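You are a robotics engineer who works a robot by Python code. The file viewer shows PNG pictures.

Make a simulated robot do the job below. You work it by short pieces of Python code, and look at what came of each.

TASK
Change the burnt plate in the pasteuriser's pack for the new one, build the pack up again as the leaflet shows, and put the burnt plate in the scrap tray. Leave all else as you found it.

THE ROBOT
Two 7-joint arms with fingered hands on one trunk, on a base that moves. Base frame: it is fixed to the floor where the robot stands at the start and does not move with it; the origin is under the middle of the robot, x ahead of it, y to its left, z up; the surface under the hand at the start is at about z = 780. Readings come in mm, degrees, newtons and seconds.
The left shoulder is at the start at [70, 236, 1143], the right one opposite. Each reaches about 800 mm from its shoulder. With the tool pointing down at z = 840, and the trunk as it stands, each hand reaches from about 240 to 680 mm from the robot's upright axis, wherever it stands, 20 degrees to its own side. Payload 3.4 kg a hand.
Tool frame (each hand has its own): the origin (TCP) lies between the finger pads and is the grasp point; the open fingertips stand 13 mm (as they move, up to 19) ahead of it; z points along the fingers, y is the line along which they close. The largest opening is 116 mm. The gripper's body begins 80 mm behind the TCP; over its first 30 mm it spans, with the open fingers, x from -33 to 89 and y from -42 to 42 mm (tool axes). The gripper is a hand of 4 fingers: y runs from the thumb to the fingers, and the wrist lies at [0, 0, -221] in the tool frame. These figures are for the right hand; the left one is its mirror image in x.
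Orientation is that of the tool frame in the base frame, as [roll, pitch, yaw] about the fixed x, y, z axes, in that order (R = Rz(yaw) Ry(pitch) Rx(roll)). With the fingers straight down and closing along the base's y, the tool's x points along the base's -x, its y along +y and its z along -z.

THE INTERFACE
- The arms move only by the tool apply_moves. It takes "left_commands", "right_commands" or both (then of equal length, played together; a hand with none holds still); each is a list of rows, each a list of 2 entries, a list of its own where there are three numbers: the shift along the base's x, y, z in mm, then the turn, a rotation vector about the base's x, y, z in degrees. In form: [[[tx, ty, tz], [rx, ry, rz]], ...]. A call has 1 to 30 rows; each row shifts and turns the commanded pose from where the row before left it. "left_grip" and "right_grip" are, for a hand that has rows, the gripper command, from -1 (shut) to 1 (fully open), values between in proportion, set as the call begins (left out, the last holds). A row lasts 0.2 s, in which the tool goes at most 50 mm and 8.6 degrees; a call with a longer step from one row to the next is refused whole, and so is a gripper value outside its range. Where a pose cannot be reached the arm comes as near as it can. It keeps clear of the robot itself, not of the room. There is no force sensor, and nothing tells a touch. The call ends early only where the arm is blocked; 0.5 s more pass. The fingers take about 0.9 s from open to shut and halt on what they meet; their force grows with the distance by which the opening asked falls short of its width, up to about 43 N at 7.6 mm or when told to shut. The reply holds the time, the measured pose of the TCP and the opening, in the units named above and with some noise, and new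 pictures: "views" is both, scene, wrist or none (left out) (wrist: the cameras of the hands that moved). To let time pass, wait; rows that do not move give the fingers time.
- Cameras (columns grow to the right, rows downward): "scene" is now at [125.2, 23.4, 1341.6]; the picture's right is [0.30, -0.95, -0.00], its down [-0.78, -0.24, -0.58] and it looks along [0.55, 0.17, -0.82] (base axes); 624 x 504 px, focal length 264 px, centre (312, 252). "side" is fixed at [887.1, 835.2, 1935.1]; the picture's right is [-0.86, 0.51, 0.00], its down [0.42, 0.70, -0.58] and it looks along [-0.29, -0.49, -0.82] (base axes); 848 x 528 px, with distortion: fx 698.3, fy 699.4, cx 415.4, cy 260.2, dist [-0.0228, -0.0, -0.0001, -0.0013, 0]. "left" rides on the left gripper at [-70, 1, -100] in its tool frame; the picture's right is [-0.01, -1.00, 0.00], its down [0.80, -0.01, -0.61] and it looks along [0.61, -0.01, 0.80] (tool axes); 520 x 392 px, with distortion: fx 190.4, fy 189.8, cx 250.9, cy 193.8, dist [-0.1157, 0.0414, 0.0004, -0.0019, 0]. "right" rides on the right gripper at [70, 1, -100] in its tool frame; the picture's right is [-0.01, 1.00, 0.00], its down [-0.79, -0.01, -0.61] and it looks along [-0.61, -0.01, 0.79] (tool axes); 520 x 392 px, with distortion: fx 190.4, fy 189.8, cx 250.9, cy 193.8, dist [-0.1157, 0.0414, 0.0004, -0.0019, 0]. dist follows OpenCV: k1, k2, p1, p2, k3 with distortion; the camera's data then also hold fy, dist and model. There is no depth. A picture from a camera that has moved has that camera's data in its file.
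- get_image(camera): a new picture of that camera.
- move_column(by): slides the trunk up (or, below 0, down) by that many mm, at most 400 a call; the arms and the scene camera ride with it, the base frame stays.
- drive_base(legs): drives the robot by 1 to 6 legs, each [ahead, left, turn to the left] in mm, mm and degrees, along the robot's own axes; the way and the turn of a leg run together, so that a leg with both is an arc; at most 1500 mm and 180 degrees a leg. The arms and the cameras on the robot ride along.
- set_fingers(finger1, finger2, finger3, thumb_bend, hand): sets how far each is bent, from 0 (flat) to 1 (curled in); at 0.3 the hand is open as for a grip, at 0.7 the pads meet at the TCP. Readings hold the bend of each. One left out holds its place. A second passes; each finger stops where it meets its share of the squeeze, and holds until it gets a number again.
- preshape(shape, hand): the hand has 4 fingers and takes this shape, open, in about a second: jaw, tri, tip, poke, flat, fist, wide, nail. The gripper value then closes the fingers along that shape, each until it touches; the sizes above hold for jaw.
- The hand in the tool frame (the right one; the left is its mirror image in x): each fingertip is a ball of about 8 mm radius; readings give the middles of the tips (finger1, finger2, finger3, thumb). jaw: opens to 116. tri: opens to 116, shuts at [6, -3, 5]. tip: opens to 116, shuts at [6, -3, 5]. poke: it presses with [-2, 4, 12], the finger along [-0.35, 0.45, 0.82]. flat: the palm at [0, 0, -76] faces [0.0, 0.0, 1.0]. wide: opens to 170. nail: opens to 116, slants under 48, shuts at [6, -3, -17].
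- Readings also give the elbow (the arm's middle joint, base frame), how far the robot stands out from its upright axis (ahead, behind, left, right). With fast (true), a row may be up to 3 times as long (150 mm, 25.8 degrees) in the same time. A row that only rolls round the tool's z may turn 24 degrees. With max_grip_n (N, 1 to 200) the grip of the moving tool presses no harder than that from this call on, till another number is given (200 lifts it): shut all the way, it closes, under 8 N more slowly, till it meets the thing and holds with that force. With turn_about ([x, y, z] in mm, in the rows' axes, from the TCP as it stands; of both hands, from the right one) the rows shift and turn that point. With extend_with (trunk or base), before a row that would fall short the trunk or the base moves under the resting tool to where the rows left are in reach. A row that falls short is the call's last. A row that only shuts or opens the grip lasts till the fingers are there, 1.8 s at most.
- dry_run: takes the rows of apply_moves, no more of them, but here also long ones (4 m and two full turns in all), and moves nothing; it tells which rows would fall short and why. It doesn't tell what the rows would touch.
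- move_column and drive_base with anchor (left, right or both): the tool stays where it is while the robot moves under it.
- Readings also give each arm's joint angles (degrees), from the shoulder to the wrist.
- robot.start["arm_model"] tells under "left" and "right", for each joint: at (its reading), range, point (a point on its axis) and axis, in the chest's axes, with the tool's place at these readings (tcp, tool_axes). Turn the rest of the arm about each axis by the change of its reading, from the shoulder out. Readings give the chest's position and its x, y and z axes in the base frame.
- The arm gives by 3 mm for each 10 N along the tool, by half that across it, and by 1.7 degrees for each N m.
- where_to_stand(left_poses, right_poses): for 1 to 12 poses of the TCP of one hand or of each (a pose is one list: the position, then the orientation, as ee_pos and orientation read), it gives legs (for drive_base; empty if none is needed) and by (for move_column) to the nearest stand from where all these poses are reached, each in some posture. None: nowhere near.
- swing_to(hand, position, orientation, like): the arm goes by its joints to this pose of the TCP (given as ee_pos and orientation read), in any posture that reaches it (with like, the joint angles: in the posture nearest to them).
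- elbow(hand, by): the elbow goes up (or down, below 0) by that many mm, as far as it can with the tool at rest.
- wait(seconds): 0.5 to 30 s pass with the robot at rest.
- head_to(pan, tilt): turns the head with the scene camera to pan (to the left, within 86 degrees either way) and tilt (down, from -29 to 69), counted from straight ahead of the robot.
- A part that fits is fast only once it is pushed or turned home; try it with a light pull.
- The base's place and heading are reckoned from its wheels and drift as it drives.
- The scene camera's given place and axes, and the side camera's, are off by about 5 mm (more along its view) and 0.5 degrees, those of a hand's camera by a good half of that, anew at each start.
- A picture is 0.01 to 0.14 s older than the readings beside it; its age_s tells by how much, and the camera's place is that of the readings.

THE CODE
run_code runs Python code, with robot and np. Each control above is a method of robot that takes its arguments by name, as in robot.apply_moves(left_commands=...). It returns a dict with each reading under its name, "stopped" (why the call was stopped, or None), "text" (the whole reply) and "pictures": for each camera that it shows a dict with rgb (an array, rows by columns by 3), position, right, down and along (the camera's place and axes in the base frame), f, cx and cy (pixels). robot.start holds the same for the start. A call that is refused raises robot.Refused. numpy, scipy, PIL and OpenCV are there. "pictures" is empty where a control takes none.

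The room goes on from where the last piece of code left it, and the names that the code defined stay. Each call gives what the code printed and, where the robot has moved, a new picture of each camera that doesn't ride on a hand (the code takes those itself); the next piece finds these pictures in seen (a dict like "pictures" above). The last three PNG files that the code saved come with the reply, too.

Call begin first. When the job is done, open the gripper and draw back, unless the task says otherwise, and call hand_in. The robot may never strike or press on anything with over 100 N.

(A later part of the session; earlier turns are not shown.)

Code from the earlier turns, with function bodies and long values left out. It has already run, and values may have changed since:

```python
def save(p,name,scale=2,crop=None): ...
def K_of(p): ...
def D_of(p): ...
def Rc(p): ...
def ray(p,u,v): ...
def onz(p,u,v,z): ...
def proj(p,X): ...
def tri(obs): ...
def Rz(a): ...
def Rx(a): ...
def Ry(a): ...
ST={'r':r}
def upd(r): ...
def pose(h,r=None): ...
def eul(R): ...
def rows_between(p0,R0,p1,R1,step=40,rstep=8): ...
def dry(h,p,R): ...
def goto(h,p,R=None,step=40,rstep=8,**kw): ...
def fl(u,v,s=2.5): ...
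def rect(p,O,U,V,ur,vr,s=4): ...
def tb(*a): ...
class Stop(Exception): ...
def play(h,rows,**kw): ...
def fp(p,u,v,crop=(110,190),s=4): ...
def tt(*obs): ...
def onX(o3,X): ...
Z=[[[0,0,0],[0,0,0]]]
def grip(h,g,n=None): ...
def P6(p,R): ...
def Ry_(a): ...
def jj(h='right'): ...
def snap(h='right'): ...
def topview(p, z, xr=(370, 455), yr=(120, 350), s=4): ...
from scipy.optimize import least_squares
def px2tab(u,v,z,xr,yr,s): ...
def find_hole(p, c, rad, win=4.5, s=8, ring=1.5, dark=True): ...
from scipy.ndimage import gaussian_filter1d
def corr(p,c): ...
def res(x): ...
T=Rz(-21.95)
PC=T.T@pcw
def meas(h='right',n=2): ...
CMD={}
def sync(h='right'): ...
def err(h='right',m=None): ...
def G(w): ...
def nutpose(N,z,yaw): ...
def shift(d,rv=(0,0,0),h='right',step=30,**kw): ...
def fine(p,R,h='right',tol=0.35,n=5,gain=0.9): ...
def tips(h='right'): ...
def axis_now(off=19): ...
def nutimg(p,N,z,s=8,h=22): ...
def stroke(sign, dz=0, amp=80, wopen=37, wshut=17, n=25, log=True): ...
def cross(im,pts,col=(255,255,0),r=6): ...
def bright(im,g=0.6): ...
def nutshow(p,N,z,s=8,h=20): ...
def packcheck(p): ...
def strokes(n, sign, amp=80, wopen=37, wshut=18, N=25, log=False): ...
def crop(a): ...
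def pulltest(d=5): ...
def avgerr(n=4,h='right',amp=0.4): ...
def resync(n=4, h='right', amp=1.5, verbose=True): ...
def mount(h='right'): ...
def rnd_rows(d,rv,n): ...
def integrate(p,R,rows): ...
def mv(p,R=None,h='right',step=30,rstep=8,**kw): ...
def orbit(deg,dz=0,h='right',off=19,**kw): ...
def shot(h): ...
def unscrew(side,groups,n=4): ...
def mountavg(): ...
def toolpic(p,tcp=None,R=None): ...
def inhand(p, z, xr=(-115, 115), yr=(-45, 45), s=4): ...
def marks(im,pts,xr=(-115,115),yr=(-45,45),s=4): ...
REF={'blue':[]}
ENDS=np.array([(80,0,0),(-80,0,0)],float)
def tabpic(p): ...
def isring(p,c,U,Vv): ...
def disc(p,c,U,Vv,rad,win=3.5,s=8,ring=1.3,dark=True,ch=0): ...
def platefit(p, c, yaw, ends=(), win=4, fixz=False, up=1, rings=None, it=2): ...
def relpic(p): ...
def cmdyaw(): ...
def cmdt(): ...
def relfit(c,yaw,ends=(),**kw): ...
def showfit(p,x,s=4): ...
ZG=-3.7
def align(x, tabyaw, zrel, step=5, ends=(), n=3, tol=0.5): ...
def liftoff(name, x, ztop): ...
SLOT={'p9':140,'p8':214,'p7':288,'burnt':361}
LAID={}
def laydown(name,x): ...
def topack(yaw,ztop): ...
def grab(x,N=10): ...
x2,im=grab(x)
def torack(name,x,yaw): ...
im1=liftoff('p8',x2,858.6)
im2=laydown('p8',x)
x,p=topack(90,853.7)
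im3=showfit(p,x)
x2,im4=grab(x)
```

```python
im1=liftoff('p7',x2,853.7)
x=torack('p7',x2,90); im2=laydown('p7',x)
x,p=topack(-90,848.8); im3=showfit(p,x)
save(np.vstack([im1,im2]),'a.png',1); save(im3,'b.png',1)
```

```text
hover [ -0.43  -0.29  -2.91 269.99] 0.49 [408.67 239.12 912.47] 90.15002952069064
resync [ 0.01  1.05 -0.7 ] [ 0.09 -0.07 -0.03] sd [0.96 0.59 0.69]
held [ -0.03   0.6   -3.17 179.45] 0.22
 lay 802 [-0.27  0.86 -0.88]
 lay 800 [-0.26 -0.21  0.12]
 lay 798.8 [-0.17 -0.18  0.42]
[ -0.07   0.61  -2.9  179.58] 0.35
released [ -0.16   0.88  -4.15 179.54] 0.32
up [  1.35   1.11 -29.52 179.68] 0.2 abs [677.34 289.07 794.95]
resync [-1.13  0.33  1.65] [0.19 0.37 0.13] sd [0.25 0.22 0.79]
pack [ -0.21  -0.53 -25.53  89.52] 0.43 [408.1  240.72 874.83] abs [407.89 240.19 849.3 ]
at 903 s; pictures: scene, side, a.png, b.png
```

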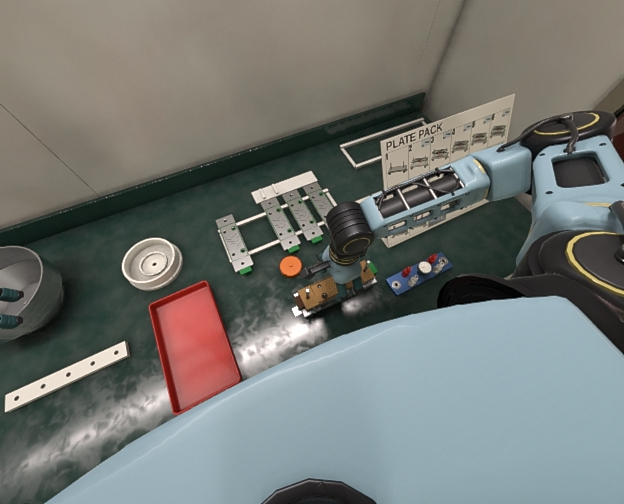

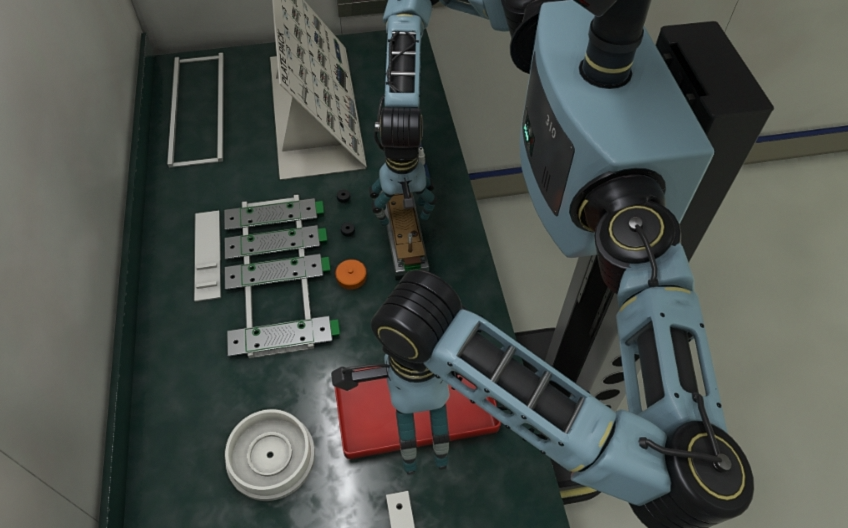

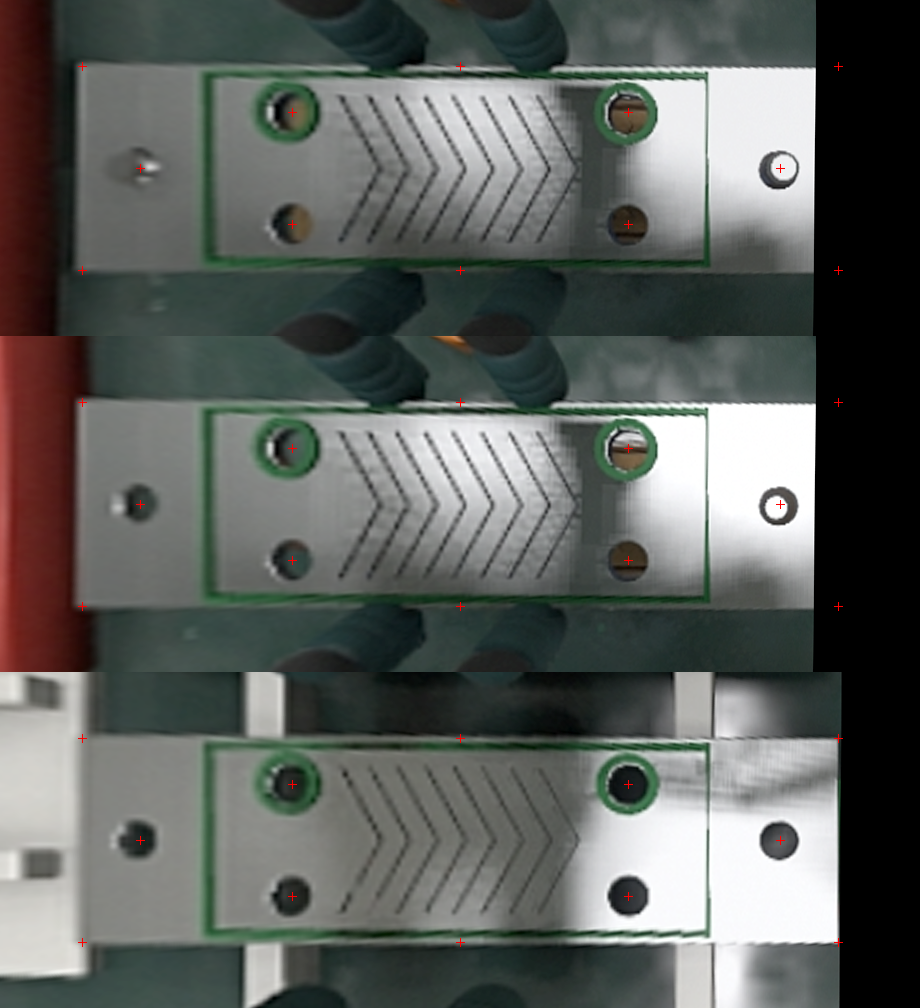

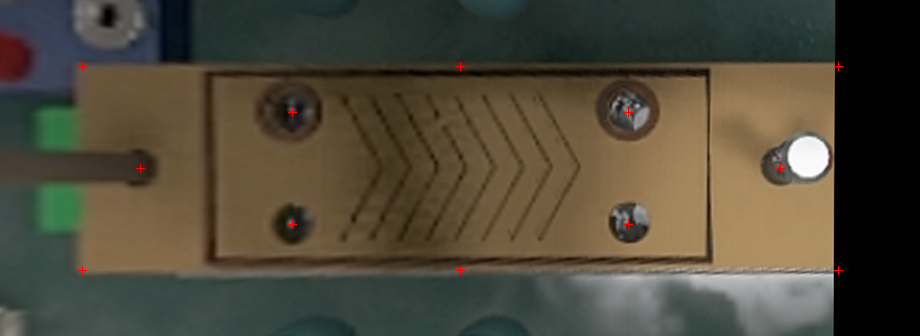

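```python
CH=[1]
_disc=disc
def disc(p,c,U,Vv,rad,win=3.5,**kw): return _disc(p,c,U,Vv,rad,win,ch=CH[0],**kw)
x,e,p=relfit(x[:3],x[3]); print(x,e)
x2,im4=grab(x); save(im4,'a.png',1)
```

```text
[ -0.18  -0.47 -25.35  89.52] 0.49
  align [ 0.05 -0.04 -3.23 89.86] 1.15 cmd [407.97 240.24 853.23] -90.45
  align [ 0.46  0.15 -2.7  89.93] 0.65 cmd [408.01 240.15 853.73] -90.15
  align [-0.22  0.19 -4.51 90.14] 0.06 cmd [408.47 240.33 854.73] -90.05
47.9 [[19.0, 31.6, 5.3], [-19.5, 31.1, 4.7], [-19.4, -31.0, 4.2], [18.3, -31.3, 3.9]]
[ 0.69  0.13 -4.64 89.91] 0.39
[ 0.64  0.44 -4.38 90.02] 0.22 (array([ 0.72, -2.86, -2.13]), array([-0.03, -0.11, -0.2 ])) 47.9
at 908 s; pictures: scene, side, a.png
```

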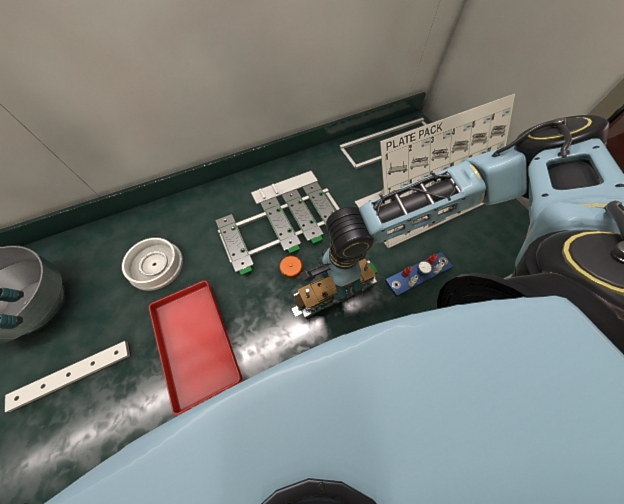

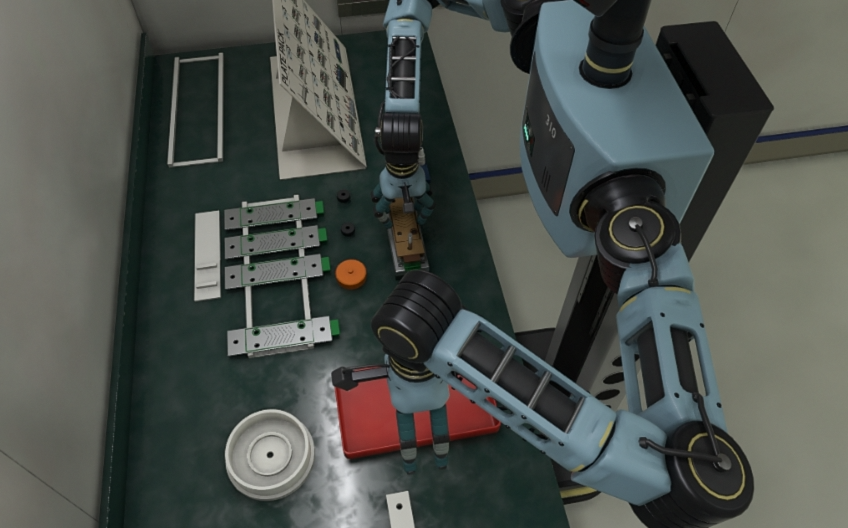

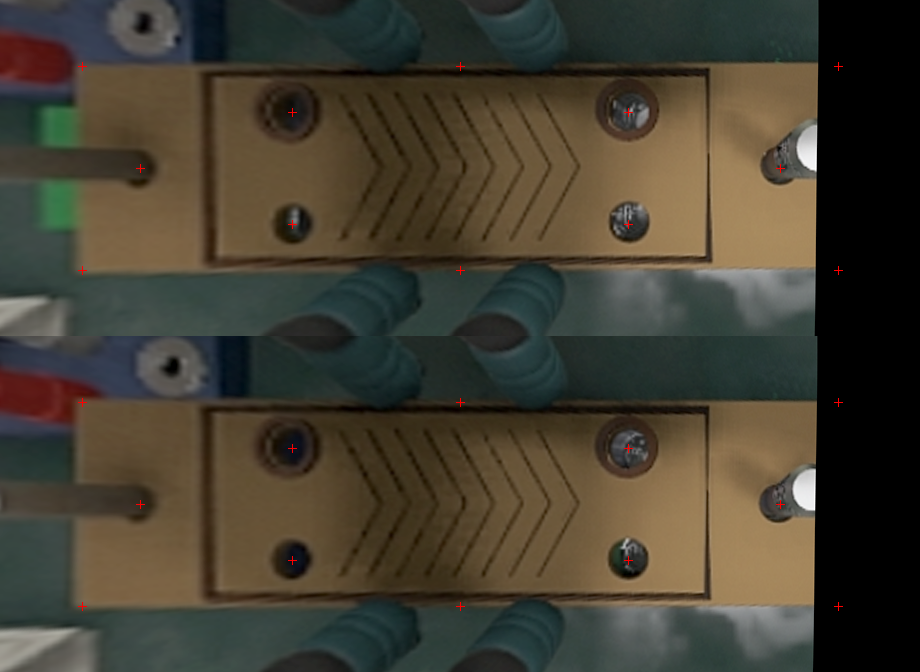

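```python
im1=liftoff('burnt',x2,848.8)
x=torack('burnt',x2,-90); im2=laydown('burnt',x)
CH[0]=0
mv(tb(660,361,870),step=15)
r=upd(robot.move_column(by=-100,anchor='right')); print(r['stopped'],r['chest position'],T.T@pose('left')[0]); resync()
mv(tb(672.3,435.5,860),Ry_(0)); mv(tb(672.3,435.5,822),step=10)
x,e,p=relfit([0,0,-26],180); print(x,e,x[:3]+cmdt())
save(np.vstack([im1,im2]),'a.png',1); save(showfit(p,x),'b.png',1)
```

```text
hover [ 0.4  -0.61 -5.22 90.12] 4.26 [408.47 240.33 915.23] -90.04920623813952
resync [ 0.59 -1.06  0.05] [ 0.51 -0.13 -0.2 ] sd [0.45 0.31 0.64]
held [ -0.36   0.52  -4.39 179.66] 0.77
 lay 802 [-2.71 -1.44 -0.58]
 lay 800 [-0.29 -1.55  0.23]
 lay 798.8 [-0.29 -1.55  1.12]
[ -0.24   0.51  -4.21 179.86] 0.33
released [ -0.31   0.63  -2.9  179.86] 0.42
up [  0.07   0.42 -27.46 179.82] 0.15 abs [676.09 361.41 797.02]
None [263.1, 350.7, 1162.9] [ 465.49  762.58 1037.9 ]
resync [ 0.09  0.52 -1.37] [-0.02  0.17 -0.1 ] sd [0.76 0.47 0.54]
[ -1.     0.13 -25.94 179.51] 0.17 [671.25 435.66 796.06]
at 940 s; pictures: scene, side, a.png, b.png
```

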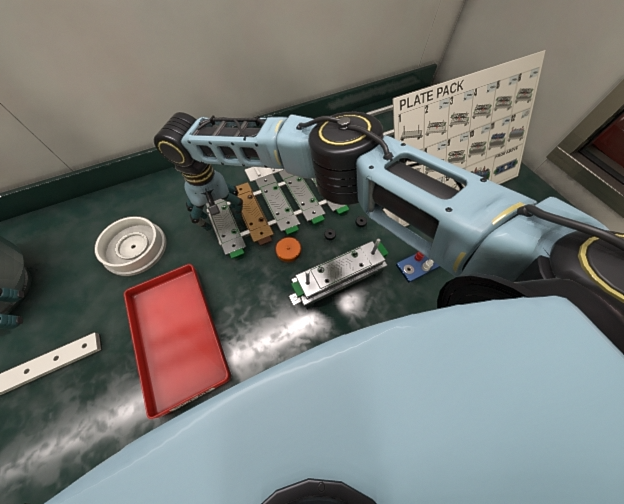

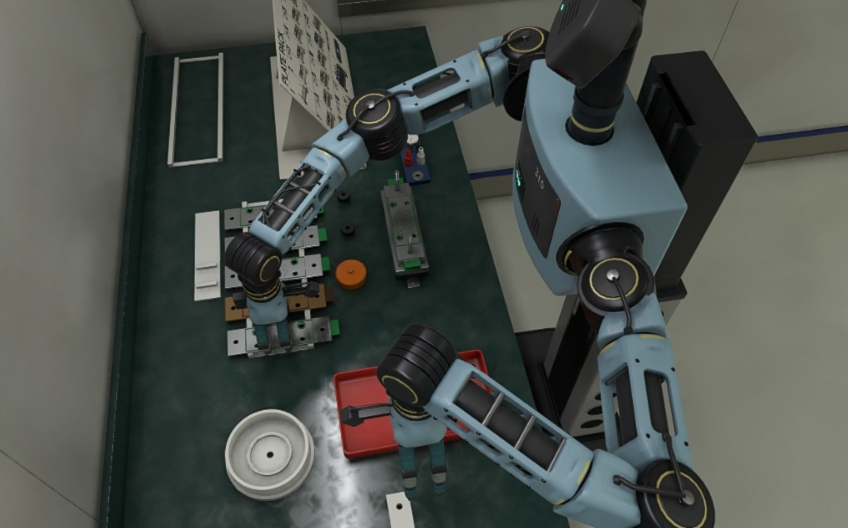

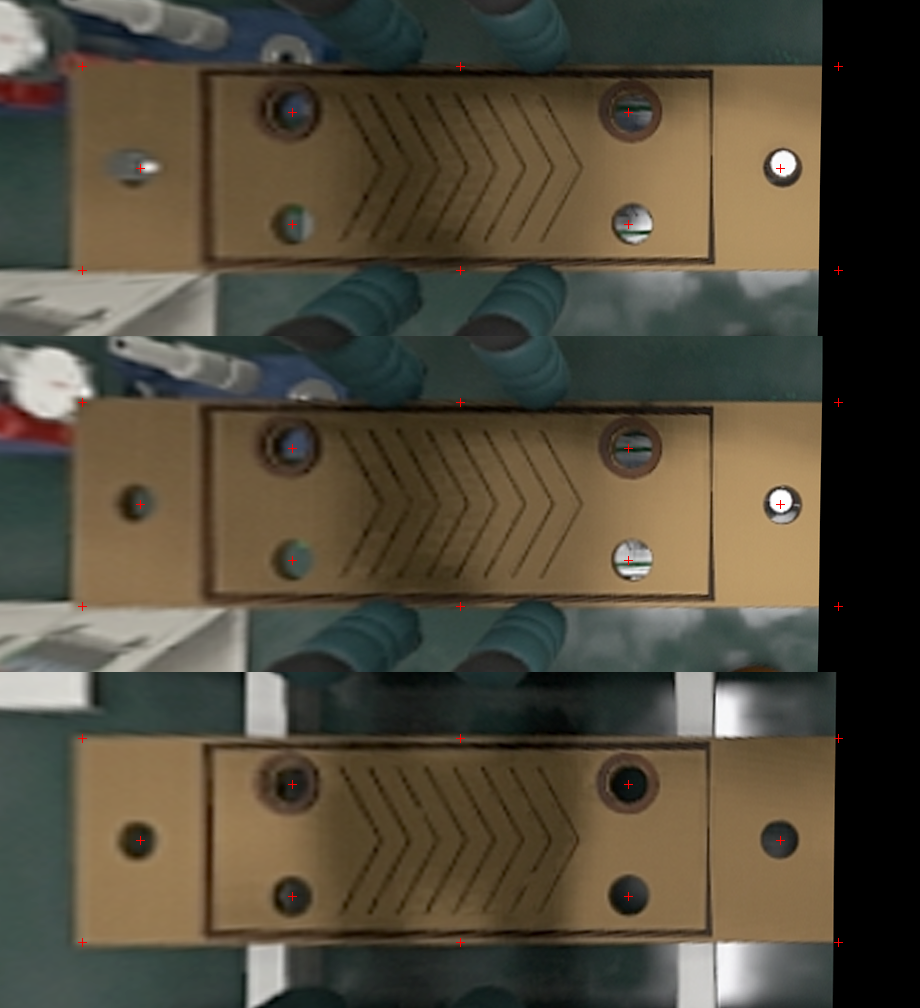

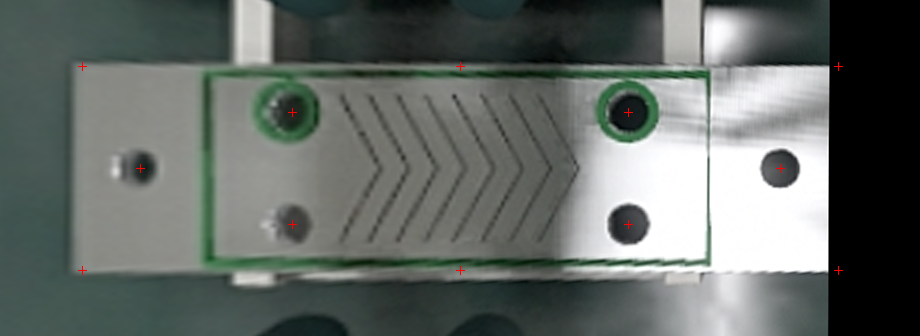

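```python
xn,im=grab(x)
shift([0,0,30],step=6); mv(tb(640,400,935),step=20)
r=upd(robot.move_column(by=100,anchor='right')); print(r['stopped'],r['chest position']); resync()
def hover(x,yaw):
    # x: the held plate relative to the TCP with the hand at yaw 0
    mv(tb(520,240,940),Ry_(yaw/2),step=20,rstep=5); mv(tb(408.7,239.3,935),Ry_(yaw),step=15,rstep=5); resync(6)
    xr=np.r_[Rz(yaw)@x[:3],x[3]+yaw]
    x1,e,p=relfit(xr[:3],xr[3]); print('held',x1,e)
    dy=((yaw+180-xr[3])+180)%360-180
    mv(tb(408.7-xr[0],239.3-xr[1],901.3+8.5-xr[2]),Ry_(yaw+dy),step=5)
    xr[3]+=dy
    return xr
def studoff(x,ztip=None,gap=8.5):
    p=shot('right'); q=relpic(p); R=Rz(x[3])
    hole,m1=_disc(q,x[:3]+R@ENDS[0],R[:,0],R[:,1],4.6,2,ring=1.0,ch=0)
    c=hole-[0,0,gap]
    tip,m2=_disc(q,c,R[:,0],R[:,1],3.0,2.5,ring=0.9,dark=False,ch=0)
    s=14; im=rect(q,hole,R[:,0],R[:,1],(-11,11),(-11,11),s)
    tp=R.T@(q['position']+(tip-q['position'])*(hole[2]-q['position'][2])/(tip[2]-q['position'][2])-hole)
    im=cross(im,[(11*s,11*s)],(255,0,0)); im=cross(im,[((11+tp[0])*s,(11-tp[1])*s)],(0,0,255))
    return (tip-hole)[:2],(round(m1,1),round(m2,1)),im,p,hole
x0=xn.copy(); x0[3]=xn[3]-cmdyaw(); print(x0)
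xr=hover(x0,-90)
o,m,im2,p,hole=studoff(xr); print(o,m,hole,cmdt(),cmdyaw(),err())
save(showfit(p,xr),'a.png',1); save(im2,'b.png',1)
```

```text
align [ -0.35  -0.13  -2.25 179.73] 0.39 cmd [671.23 435.66 799.8 ] -0.45
  align [ -0.22   0.2   -3.63 179.96] 0.26 cmd [670.86 435.51 801.3 ] -0.25
47.2 [[19.0, 31.9, 5.1], [-19.2, 32.3, 5.0], [-19.3, -31.2, 5.8], [18.4, -31.1, 3.8]]
[ -0.18   0.61  -3.98 179.55] 0.41
[ -0.1    0.65  -4.19 179.61] 0.52 (array([ 0.08, -0.26, -0.6 ]), array([-0.28,  0.02,  0.1 ])) 47.2
None [264.9, 350.6, 1259.0]
resync [-0.33 -0.99 -0.7 ] [-0.31  0.05  0.08] sd [0.22 0.86 0.68]
[ -0.1    0.65  -4.19 179.79]
resync [ 0.18 -0.89  0.68] [ 0.04 -0.07  0.34] sd [0.99 0.51 0.61]
held [ 0.73  0.15 -3.59 89.45] 1.24
[-1.53  0.22] (4.5, 7.3) [ 0.3  79.75 -4.19] [408.07 239.15 913.98] -89.83330337193314 (array([ 1.44, -0.05,  0.22]), array([-0.16, -0.19, -0.22]))
at 963 s; pictures: scene, side, a.png, b.png
```

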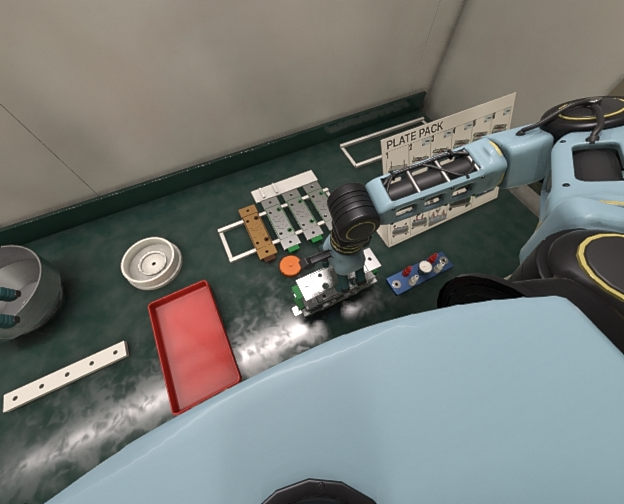

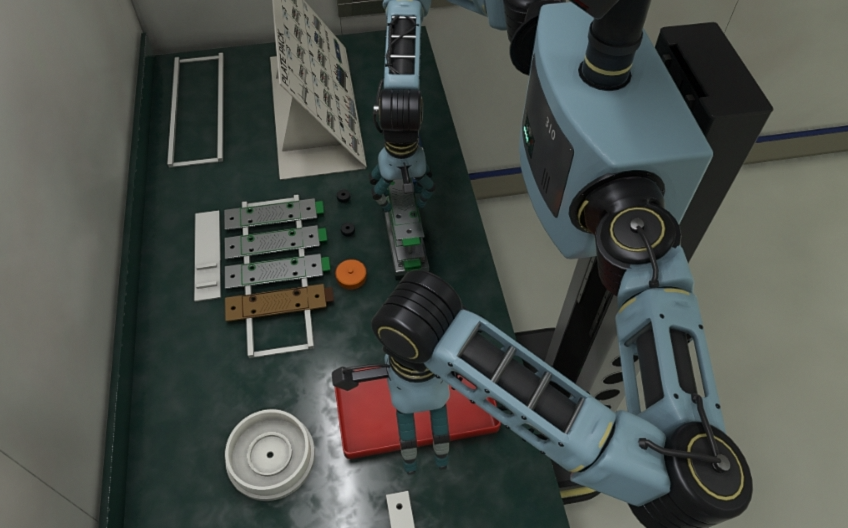

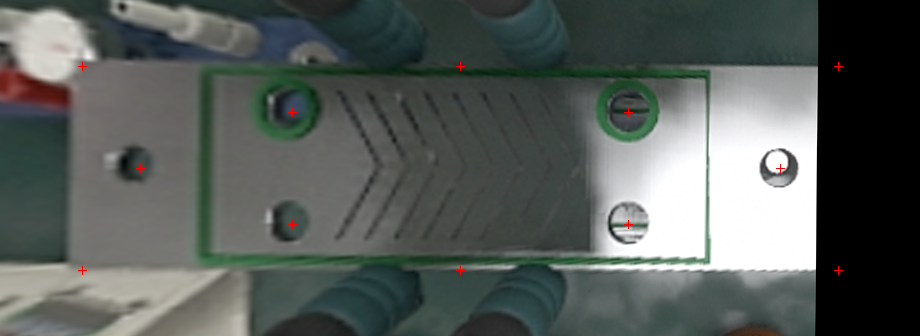

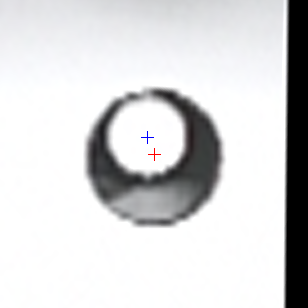

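```python
def edgefit(p,x,xs=(-88,-78,-68,-58,-50,50,58,66,74,82),hw=25.8):
    q=relpic(p); R=Rz(x[3]); s=8; im=rect(q,x[:3],R[:,0],R[:,1],(-100,100),(-32,32),s).astype(float)
    A=[];b=[]
    for t in xs:
        u=int((t+100)*s); col=np.sqrt(im[:,u-24:u+24].mean(1)+5); g=np.linalg.norm(gaussian_filter1d(col,2,axis=0,order=1),axis=1)
        for sg in (1,-1):
            v0=int((32-sg*hw)*s); lo,hi=(v0-18,v0+10) if sg>0 else (v0-10,v0+18)
            if abs(t)<64: continue
            k=lo+np.argmax(g[lo:hi]); A.append([1,t,sg]); b.append(32-k/s)
    A=np.array(A,float);b=np.array(b)
    so=least_squares(lambda c:A@c-b,[0,0,hw],loss='soft_l1',f_scale=0.15)
    return so.x[0],np.degrees(so.x[1]),so.x[2],np.abs(so.fun).mean()
for k in ('p9','p8','p7'): 
    sv=CMD['right']; CMD['right']=REF[k]['cmd']; ef=edgefit(REF[k]['pic0'],REF[k]['x']); print(k,np.array(ef),'abs yaw',REF[k]['x'][3]+ef[1]); CMD['right']=sv
def centre(xr,tabyaw,n=4):
    for k in range(n):
        o,m,im,p,hole=studoff(xr); ef=edgefit(p,xr); R=Rz(xr[3]); xr=np.r_[xr[:3]+R[:,1]*ef[0],xr[3]+ef[1]]
        es,rs=avgerr(2,amp=1.5); ye=rs[:,2].mean()
        dy=(tabyaw-(xr[3]+ye*0.7)+180)%360-180
        print(' off',o,m,'edge',np.array(ef),'yaw',round(xr[3],2),'arm',rs.mean(0),'dy',round(dy,2))
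        if k>0 and np.linalg.norm(o)<0.45 and abs(dy)<0.2: break
        if np.linalg.norm(o)>3.3 or abs(dy)>1.5: break
        if abs(dy)<0.1: dy=0
        dy=round(dy,1)
        d=np.r_[o,0]+hole-Rz(dy)@hole
        shift(T@d,[0,0,dy]); xr=np.r_[Rz(dy)@xr[:3],xr[3]+dy]
    o,m,im,p,hole=studoff(xr); print(' final off',o,m,cmdt(),round(cmdyaw(),2))
    return xr,o,im,p
xr,o,im2,p=centre(xr,90)
save(showfit(p,xr),'a.png',1); save(im2,'b.png',1)
```

```text
p9 [-0.67 -0.23 25.82  0.14] abs yaw -90.69112085854512
p8 [-0.17  0.28 25.79  0.32] abs yaw 90.16930674481947
p7 [-0.4  -0.26 25.83  0.12] abs yaw 269.72433214959716
 off [-1.53  0.22] (4.5, 7.4) edge [ 0.48 -0.29 25.87  0.39] yaw 89.71 arm [-0.11 -0.14 -0.22] dy 0.44
 off [ 0.23 -0.15] (5.7, 7.7) edge [ 0.1  -0.1  25.95  0.45] yaw 90.01 arm [-0.26  0.   -0.12] dy 0.07
 final off [ 1.23 -0.02] (5.6, 6.7) [407.1  239.41 913.98] -89.43
at 966 s; pictures: scene, side, a.png, b.png
```

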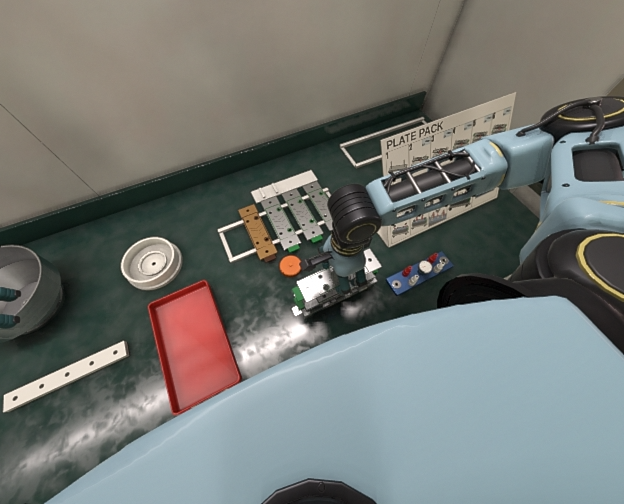

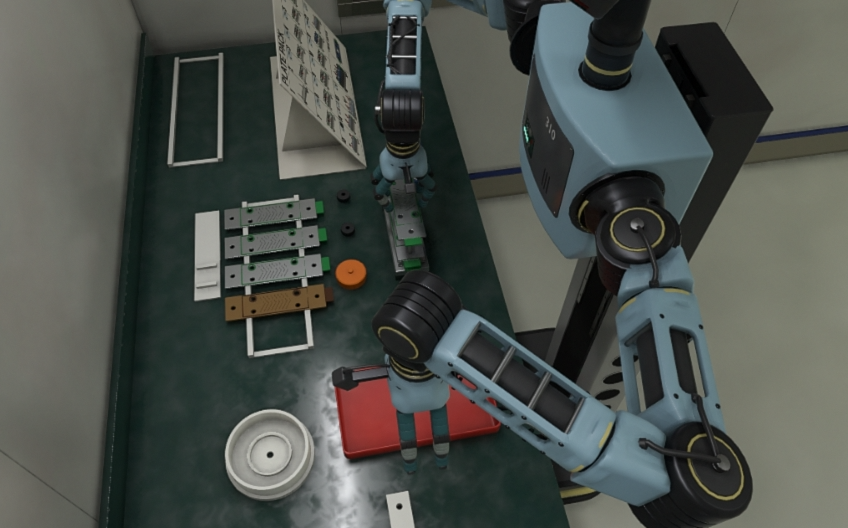

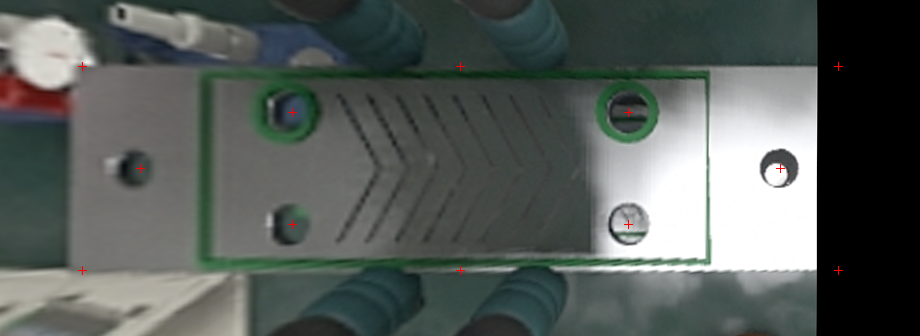

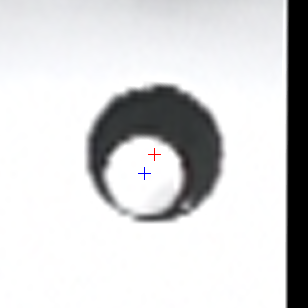

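```python
def thread(xr,o):
    gap=8.5
    shift(T@np.r_[o*0.7,-3],step=1.5); gap-=3
    for k in range(3):
        o,m,im,p,hole=studoff(xr,gap=gap); print(' near',o,m)
        if np.linalg.norm(o)<0.7: break
        shift(T@np.r_[o*0.7,0])
    ims=[showfit(p,xr)]
    for dz in (-5,-5):
        shift([0,0,dz],step=1); e=err(); p=shot('right'); x1,ee,_,_=platefit(relpic(p),xr[:3],xr[3],rings=1); print(' down',cmdt(),e,x1,ee); ims.append(showfit(p,xr))
        if e[0][2]>3 or abs(x1[2]-xr[2])>2.2: print('RESISTANCE'); break
    return np.vstack(ims)
save(thread(xr,o),'a.png',1)
```

```text
near [ 0.35 -0.4 ] (5.6, 7.7)
 down [407.96 239.43 905.98] (array([-0.96, -0.26, -0.18]), array([-0.26,  0.  , -0.22])) [ 0.24 -0.7  -4.79 90.22] 1.83
 down [407.96 239.43 900.98] (array([1.79, 0.95, 1.52]), array([-0.26,  0.  , -0.12])) [ 0.21 -0.62 -4.67 90.17] 1.44
at 969 s; pictures: scene, side, a.png
```

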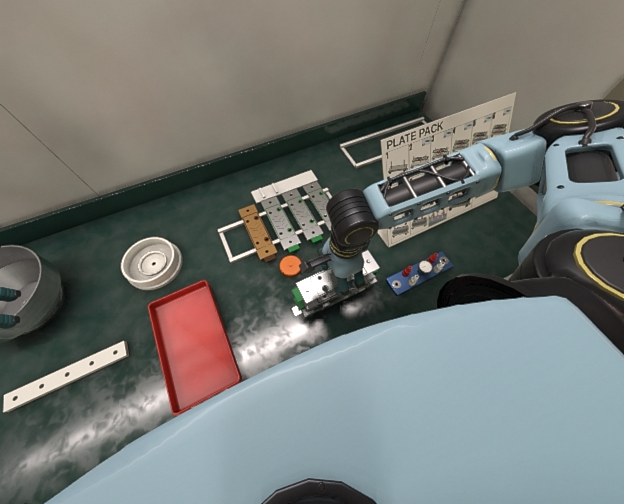

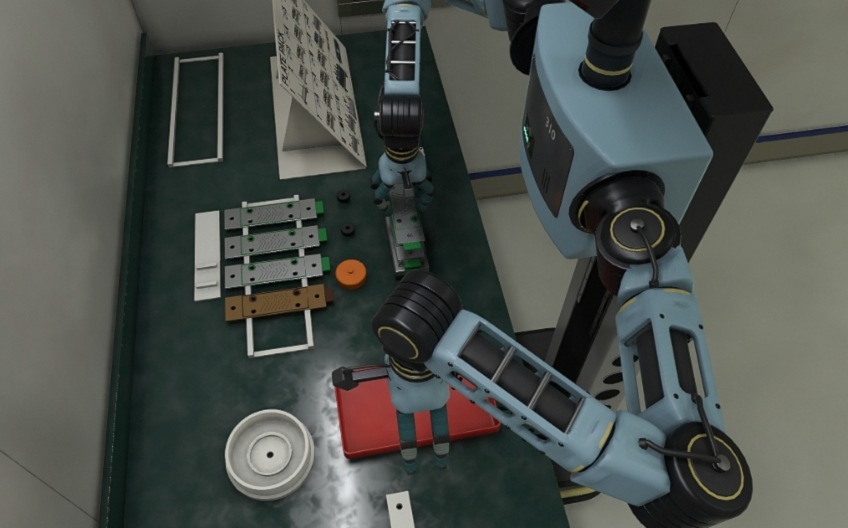

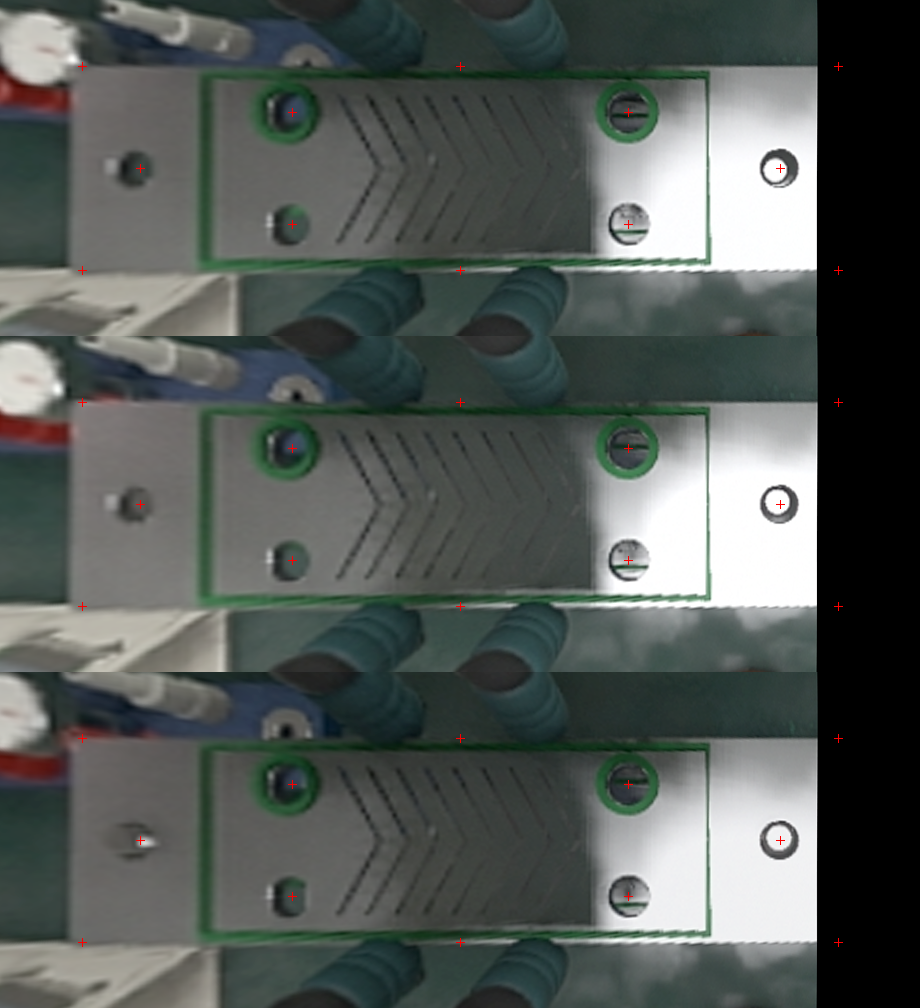

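```python
def seat(xr,ztop):
    zt=ztop-xr[2]; c=cmdt()
    for z in (c[2]-15,(c[2]-15+zt+5)/2,zt+5):
        if z>=cmdt()[2]: continue
        shift([0,0,z-cmdt()[2]],step=2.5); e=err()[0]; print(' slide',cmdt()[2].round(1),e)
        if e[2]>3.5: raise Stop('resists')
    for z in (zt+1,zt-2):
        shift([0,0,z-cmdt()[2]],step=1); print(' seat',cmdt()[2].round(1),err()[0])
    x1,e,p1=relfit(xr[:3],xr[3]); print(x1,e)
    shift([0,0,1]); grip('right',G(62)); shift([0,0,25],step=6)
    x2,e,p2=relfit(xr[:3]-[0,0,24],xr[3]); xa=platefit(tabpic(p2),[PC[0],PC[1],ztop],xr[3],rings=1)[0]; print('after',x2,e,'abs',x2[:3]+cmdt(),xa)
    return np.vstack([showfit(p1,x1),showfit(p2,x2)])
save(seat(xr,848.8),'a.png',1)
```

```text
slide 886.0 [-0.33  0.32  0.42]
 slide 872.0 [ 0.19  0.1  -0.48]
 slide 858.0 [ 0.62  1.45 -0.78]
 seat 854.0 [ 0.25  0.23 -0.28]
 seat 851.0 [0.32 1.66 1.12]
[ 0.34  0.18 -3.9  90.17] 0.19
after [  0.82  -0.3  -27.41  90.02] 0.24 abs [408.78 239.13 849.58] [408.06 241.77 848.35  89.84]
at 979 s; pictures: scene, side, a.png
```

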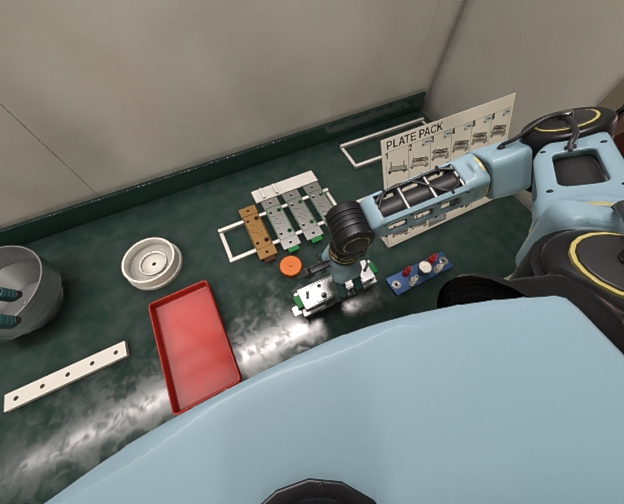

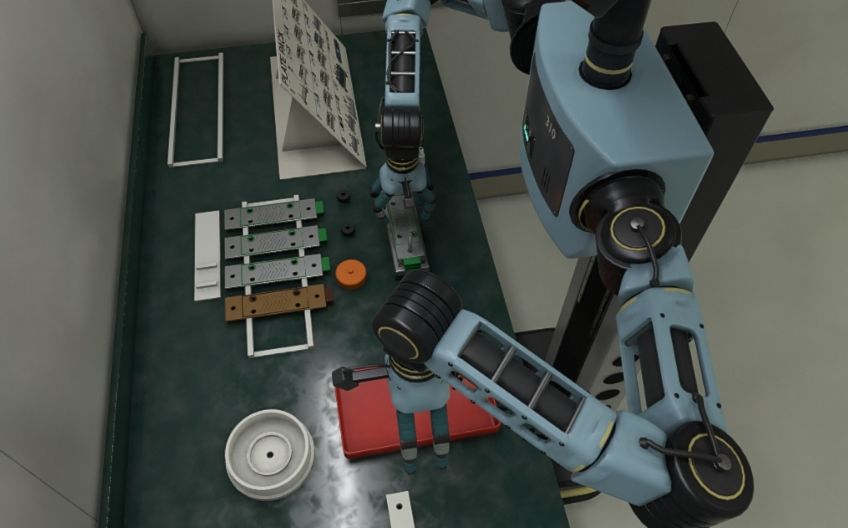

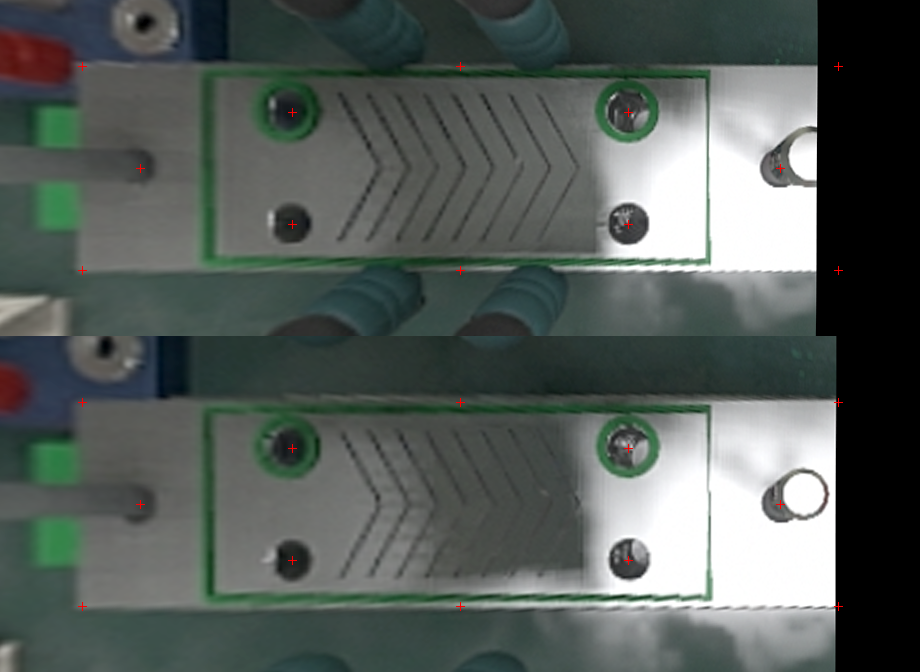

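```python
def fetch(name,fromyaw):
    L=LAID[name]
    shift([0,0,935-cmdt()[2]],step=20); mv(tb(520,240,935),Ry_(fromyaw/2)); mv(tb(L[0],L[1],880),Ry_(0),right_grip=G(58)); resync(); mv(tb(L[0],L[1],822),step=12)
    x,e,p=relfit([0,0,-26],L[3]); print('found',x,e,x[:3]+cmdt())
    if e>1.5: save(showfit(p,x),'b.png',1); raise Stop('bad fit')
    xn,im=grab(x)
    if abs(xn[2]-ZG)>1.8: save(im,'b.png',1); raise Stop('bad grip')
    shift([0,0,30],step=6); mv(tb(640,L[1]+10,935),step=20)
    x0=xn.copy(); x0[3]=xn[3]-cmdyaw(); return x0
def centre(xr,tabyaw,n=3):
    for k in range(n):
        es,rs=avgerr(2,amp=1.5); ye=rs[:,2].mean()
        o,m,im,p,hole=studoff(xr); ef=edgefit(p,xr); R=Rz(xr[3]); xr=np.r_[xr[:3]+R[:,1]*ef[0],xr[3]+ef[1]]
        dy=(tabyaw-(xr[3]+ye*0.7)+180)%360-180
        print(' off',o,m,'edge',np.array(ef),'yaw',round(xr[3],2),'arm',rs.mean(0),'dy',round(dy,2))
        if np.linalg.norm(o)>3.3 or abs(dy)>1.5: save(im,'b.png',1); raise Stop('far off')
        if k>0 and abs(dy)<0.2: break
        dy=round(dy,1); d=np.r_[o*0.8,0]+hole-Rz(dy)@hole
        shift(T@d,[0,0,dy]); xr=np.r_[Rz(dy)@xr[:3],xr[3]+dy]
    o,m,im,p,hole=studoff(xr); print(' final off',o,m,cmdt(),round(cmdyaw(),2))
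    return xr,o,im,p
x0=fetch('p7',-90); xr=hover(x0,90); xr,o,im2,p=centre(xr,270-0.15)
save(im2,'b.png',1)
save(thread(xr,o),'a.png',1)
```

```text
resync [ 0.87  1.04 -1.11] [ 0.12 -0.04 -0.12] sd [1.05 0.75 0.78]
found [ -1.75  -0.85 -26.83 179.56] 0.16 [675.57 288.21 795.14]
  align [ -0.43  -0.39  -4.68 179.71] 0.07 cmd [675.6  288.26 798.87] -0.45
  align [  0.07  -0.25  -3.11 179.82] 0.18 cmd [675.21 287.89 797.87] -0.25
  align [ -0.42   0.15  -2.91 179.51] 0.16 cmd [675.32 287.61 798.47] -0.15
47.5 [[18.9, 30.9, 4.4], [-19.0, 32.0, 5.8], [-19.8, -31.2, 5.5], [18.5, -30.6, 3.4]]
[ -0.44   0.46  -2.8  179.31] 0.21
[ -0.51   0.47  -2.83 179.32] 0.14 (array([-0.58,  0.17, -0.77]), array([-0.33, -0.02, -0.  ])) 47.5
resync [-1.06 -0.47  0.49] [ 0.21  0.16 -0.3 ] sd [0.72 0.45 0.54]
held [ -0.42  -0.79  -2.49 269.12] 0.51
 off [-1.47  0.15] (3.8, 6.2) edge [-0.03 -0.03 25.94  0.07] yaw 269.97 arm [-0.06 -0.2   0.1 ] dy -0.19
 off [-0.72  0.4 ] (4.3, 6.9) edge [ 0.21  0.17 25.88  0.1 ] yaw 269.94 arm [-0.06 -0.2   0.3 ] dy -0.3
 off [-0.6  -0.35] (5.2, 7.8) edge [ 0.03 -0.   25.85  0.08] yaw 269.64 arm [-0.06  0.    0.1 ] dy 0.14
 final off [-0.6  -0.35] (5.2, 7.7) [408.1  240.24 912.67] 90.05
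 near [ 0.02 -0.1 ] (5.8, 7.7)
 down [407.67 239.96 904.67] (array([0.59, 0.36, 0.73]), array([0.04, 0.  , 0.1 ])) [ -0.07  -0.87  -2.11 269.87] 0.81
 down [407.67 239.96 899.67] (array([-0.13, -0.25,  1.23]), array([-0.06,  0.  ,  0.1 ])) [  0.02  -0.65  -2.7  269.72] 0.48
at 1013 s; pictures: scene, side, b.png, a.png
```

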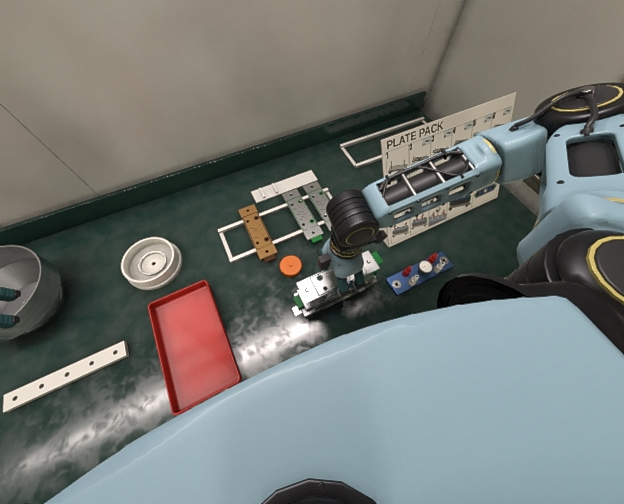

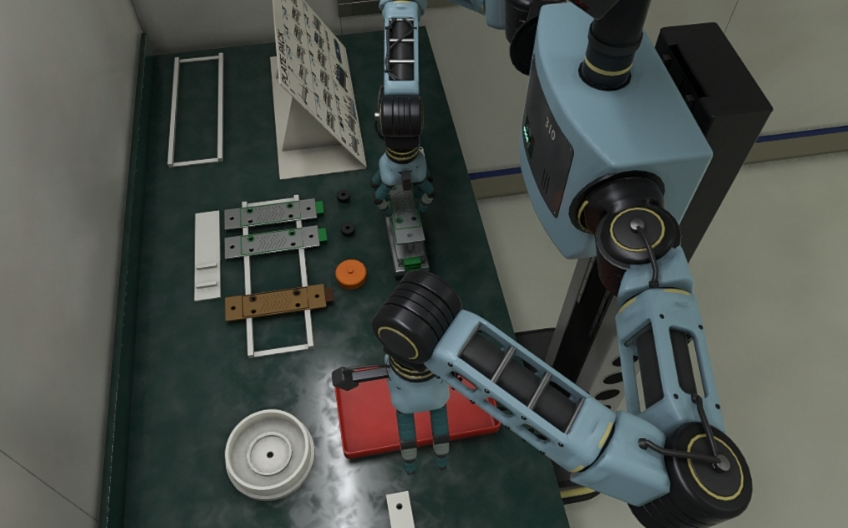

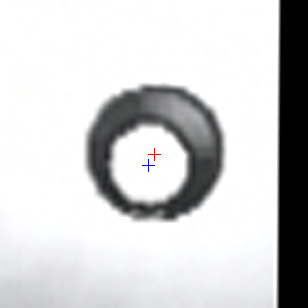

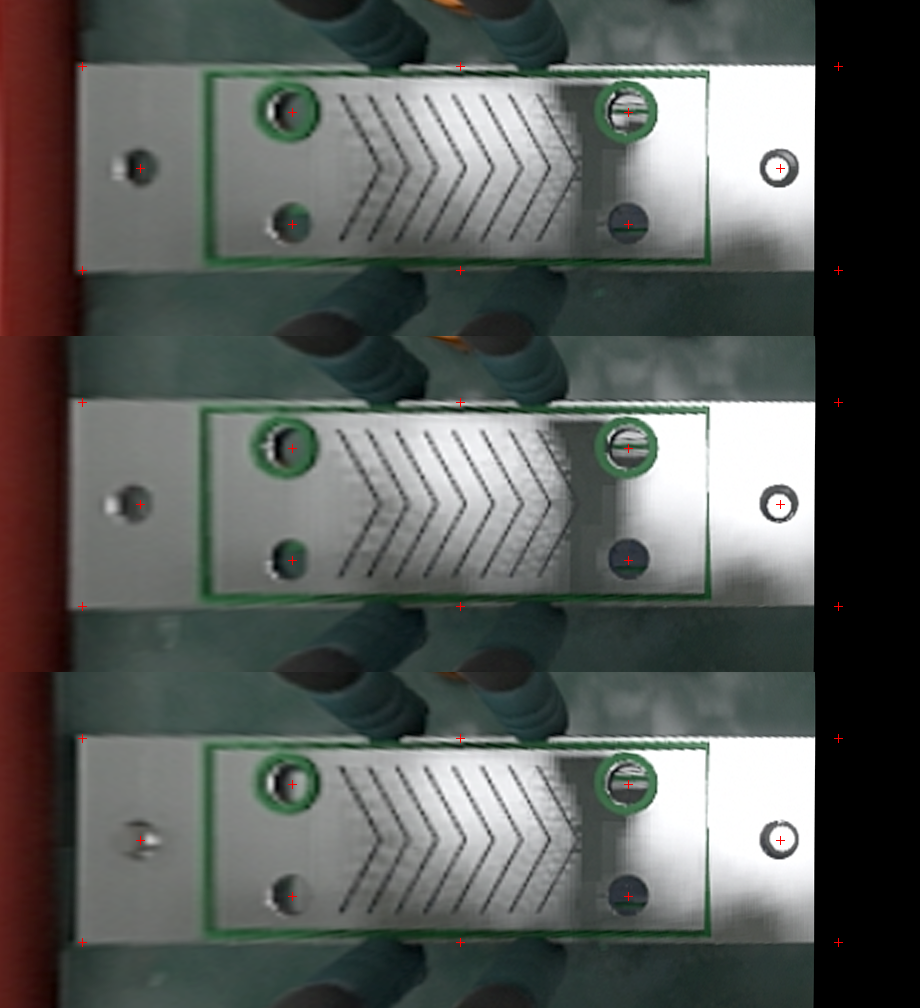

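```python
save(seat(xr,853.7),'c.png',1)
x0=fetch('p8',90); xr=hover(x0,-90); xr,o,im2,p=centre(xr,90)
save(im2,'b.png',1)
save(thread(xr,o),'a.png',1)
```

```text
slide 884.7 [0.85 0.25 0.83]
 slide 873.1 [ 0.5  -1.29  0.23]
 slide 861.6 [ 1.23 -1.75  0.83]
 seat 857.6 [-0.56  0.55  0.53]
 seat 854.6 [ 0.59 -0.71  0.53]
[  0.22  -0.8   -2.19 269.76] 0.65
after [  0.41  -0.12 -26.42 269.81] 0.4 abs [408.08 239.84 854.14] [409.46 241.26 854.78 269.85]
resync [-0.33 -1.44 -0.02] [-0.42  0.13  0.4 ] sd [0.79 0.1  0.72]
found [ -1.4   -2.35 -26.43 180.1 ] 0.19 [674.24 212.77 795.52]
  align [  0.89  -0.34  -3.32 180.3 ] 0.19 cmd [674.23 212.72 799.25] 0.15
  align [  0.09   0.11  -3.33 180.48] 0.19 cmd [675.11 212.43 799.65] 0.25
47.6 [[19.0, 30.9, 4.5], [-18.6, 32.1, 3.4], [-19.1, -30.7, 4.2], [18.8, -32.0, 3.8]]
[ -0.17   0.26  -3.06 180.22] 0.2
[ -0.18   0.28  -3.   180.27] 0.2 (array([1.42, 1.35, 1.05]), array([-0.08,  0.12, -0.3 ])) 47.6
resync [0.68 1.29 0.25] [-0.13 -0.22 -0.2 ] sd [0.83 0.5  0.36]
held [ 0.48 -0.09 -2.94 89.44] 1.26
 off [-1.65  0.1 ] (5.2, 6.7) edge [-0.17 -0.13 25.9   0.34] yaw 89.87 arm [-0.15 -0.22 -0.2 ] dy 0.27
 off [-0.4   0.47] (7.0, 7.8) edge [ 0.08 -0.04 25.84  0.27] yaw 90.14 arm [-0.05 -0.17 -0.  ] dy -0.14
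 final off [-0.28  0.47] (7.2, 8.1) [407.52 239.18 912.8 ] -89.75
 near [-0.28  0.35] (7.1, 7.8)
 down [407.28 239.52 904.8 ] (array([-0.07, -0.59,  0.8 ]), array([-0.05, -0.17, -0.  ])) [ 0.51  0.04 -3.17 90.11] 0.48
 down [407.28 239.52 899.8 ] (array([ 0.23, -0.25, -0.3 ]), array([-0.05, -0.07, -0.  ])) [ 0.55  0.42 -2.88 90.19] 0.48
at 1055 s; pictures: scene, side, c.png, b.png, a.png
```

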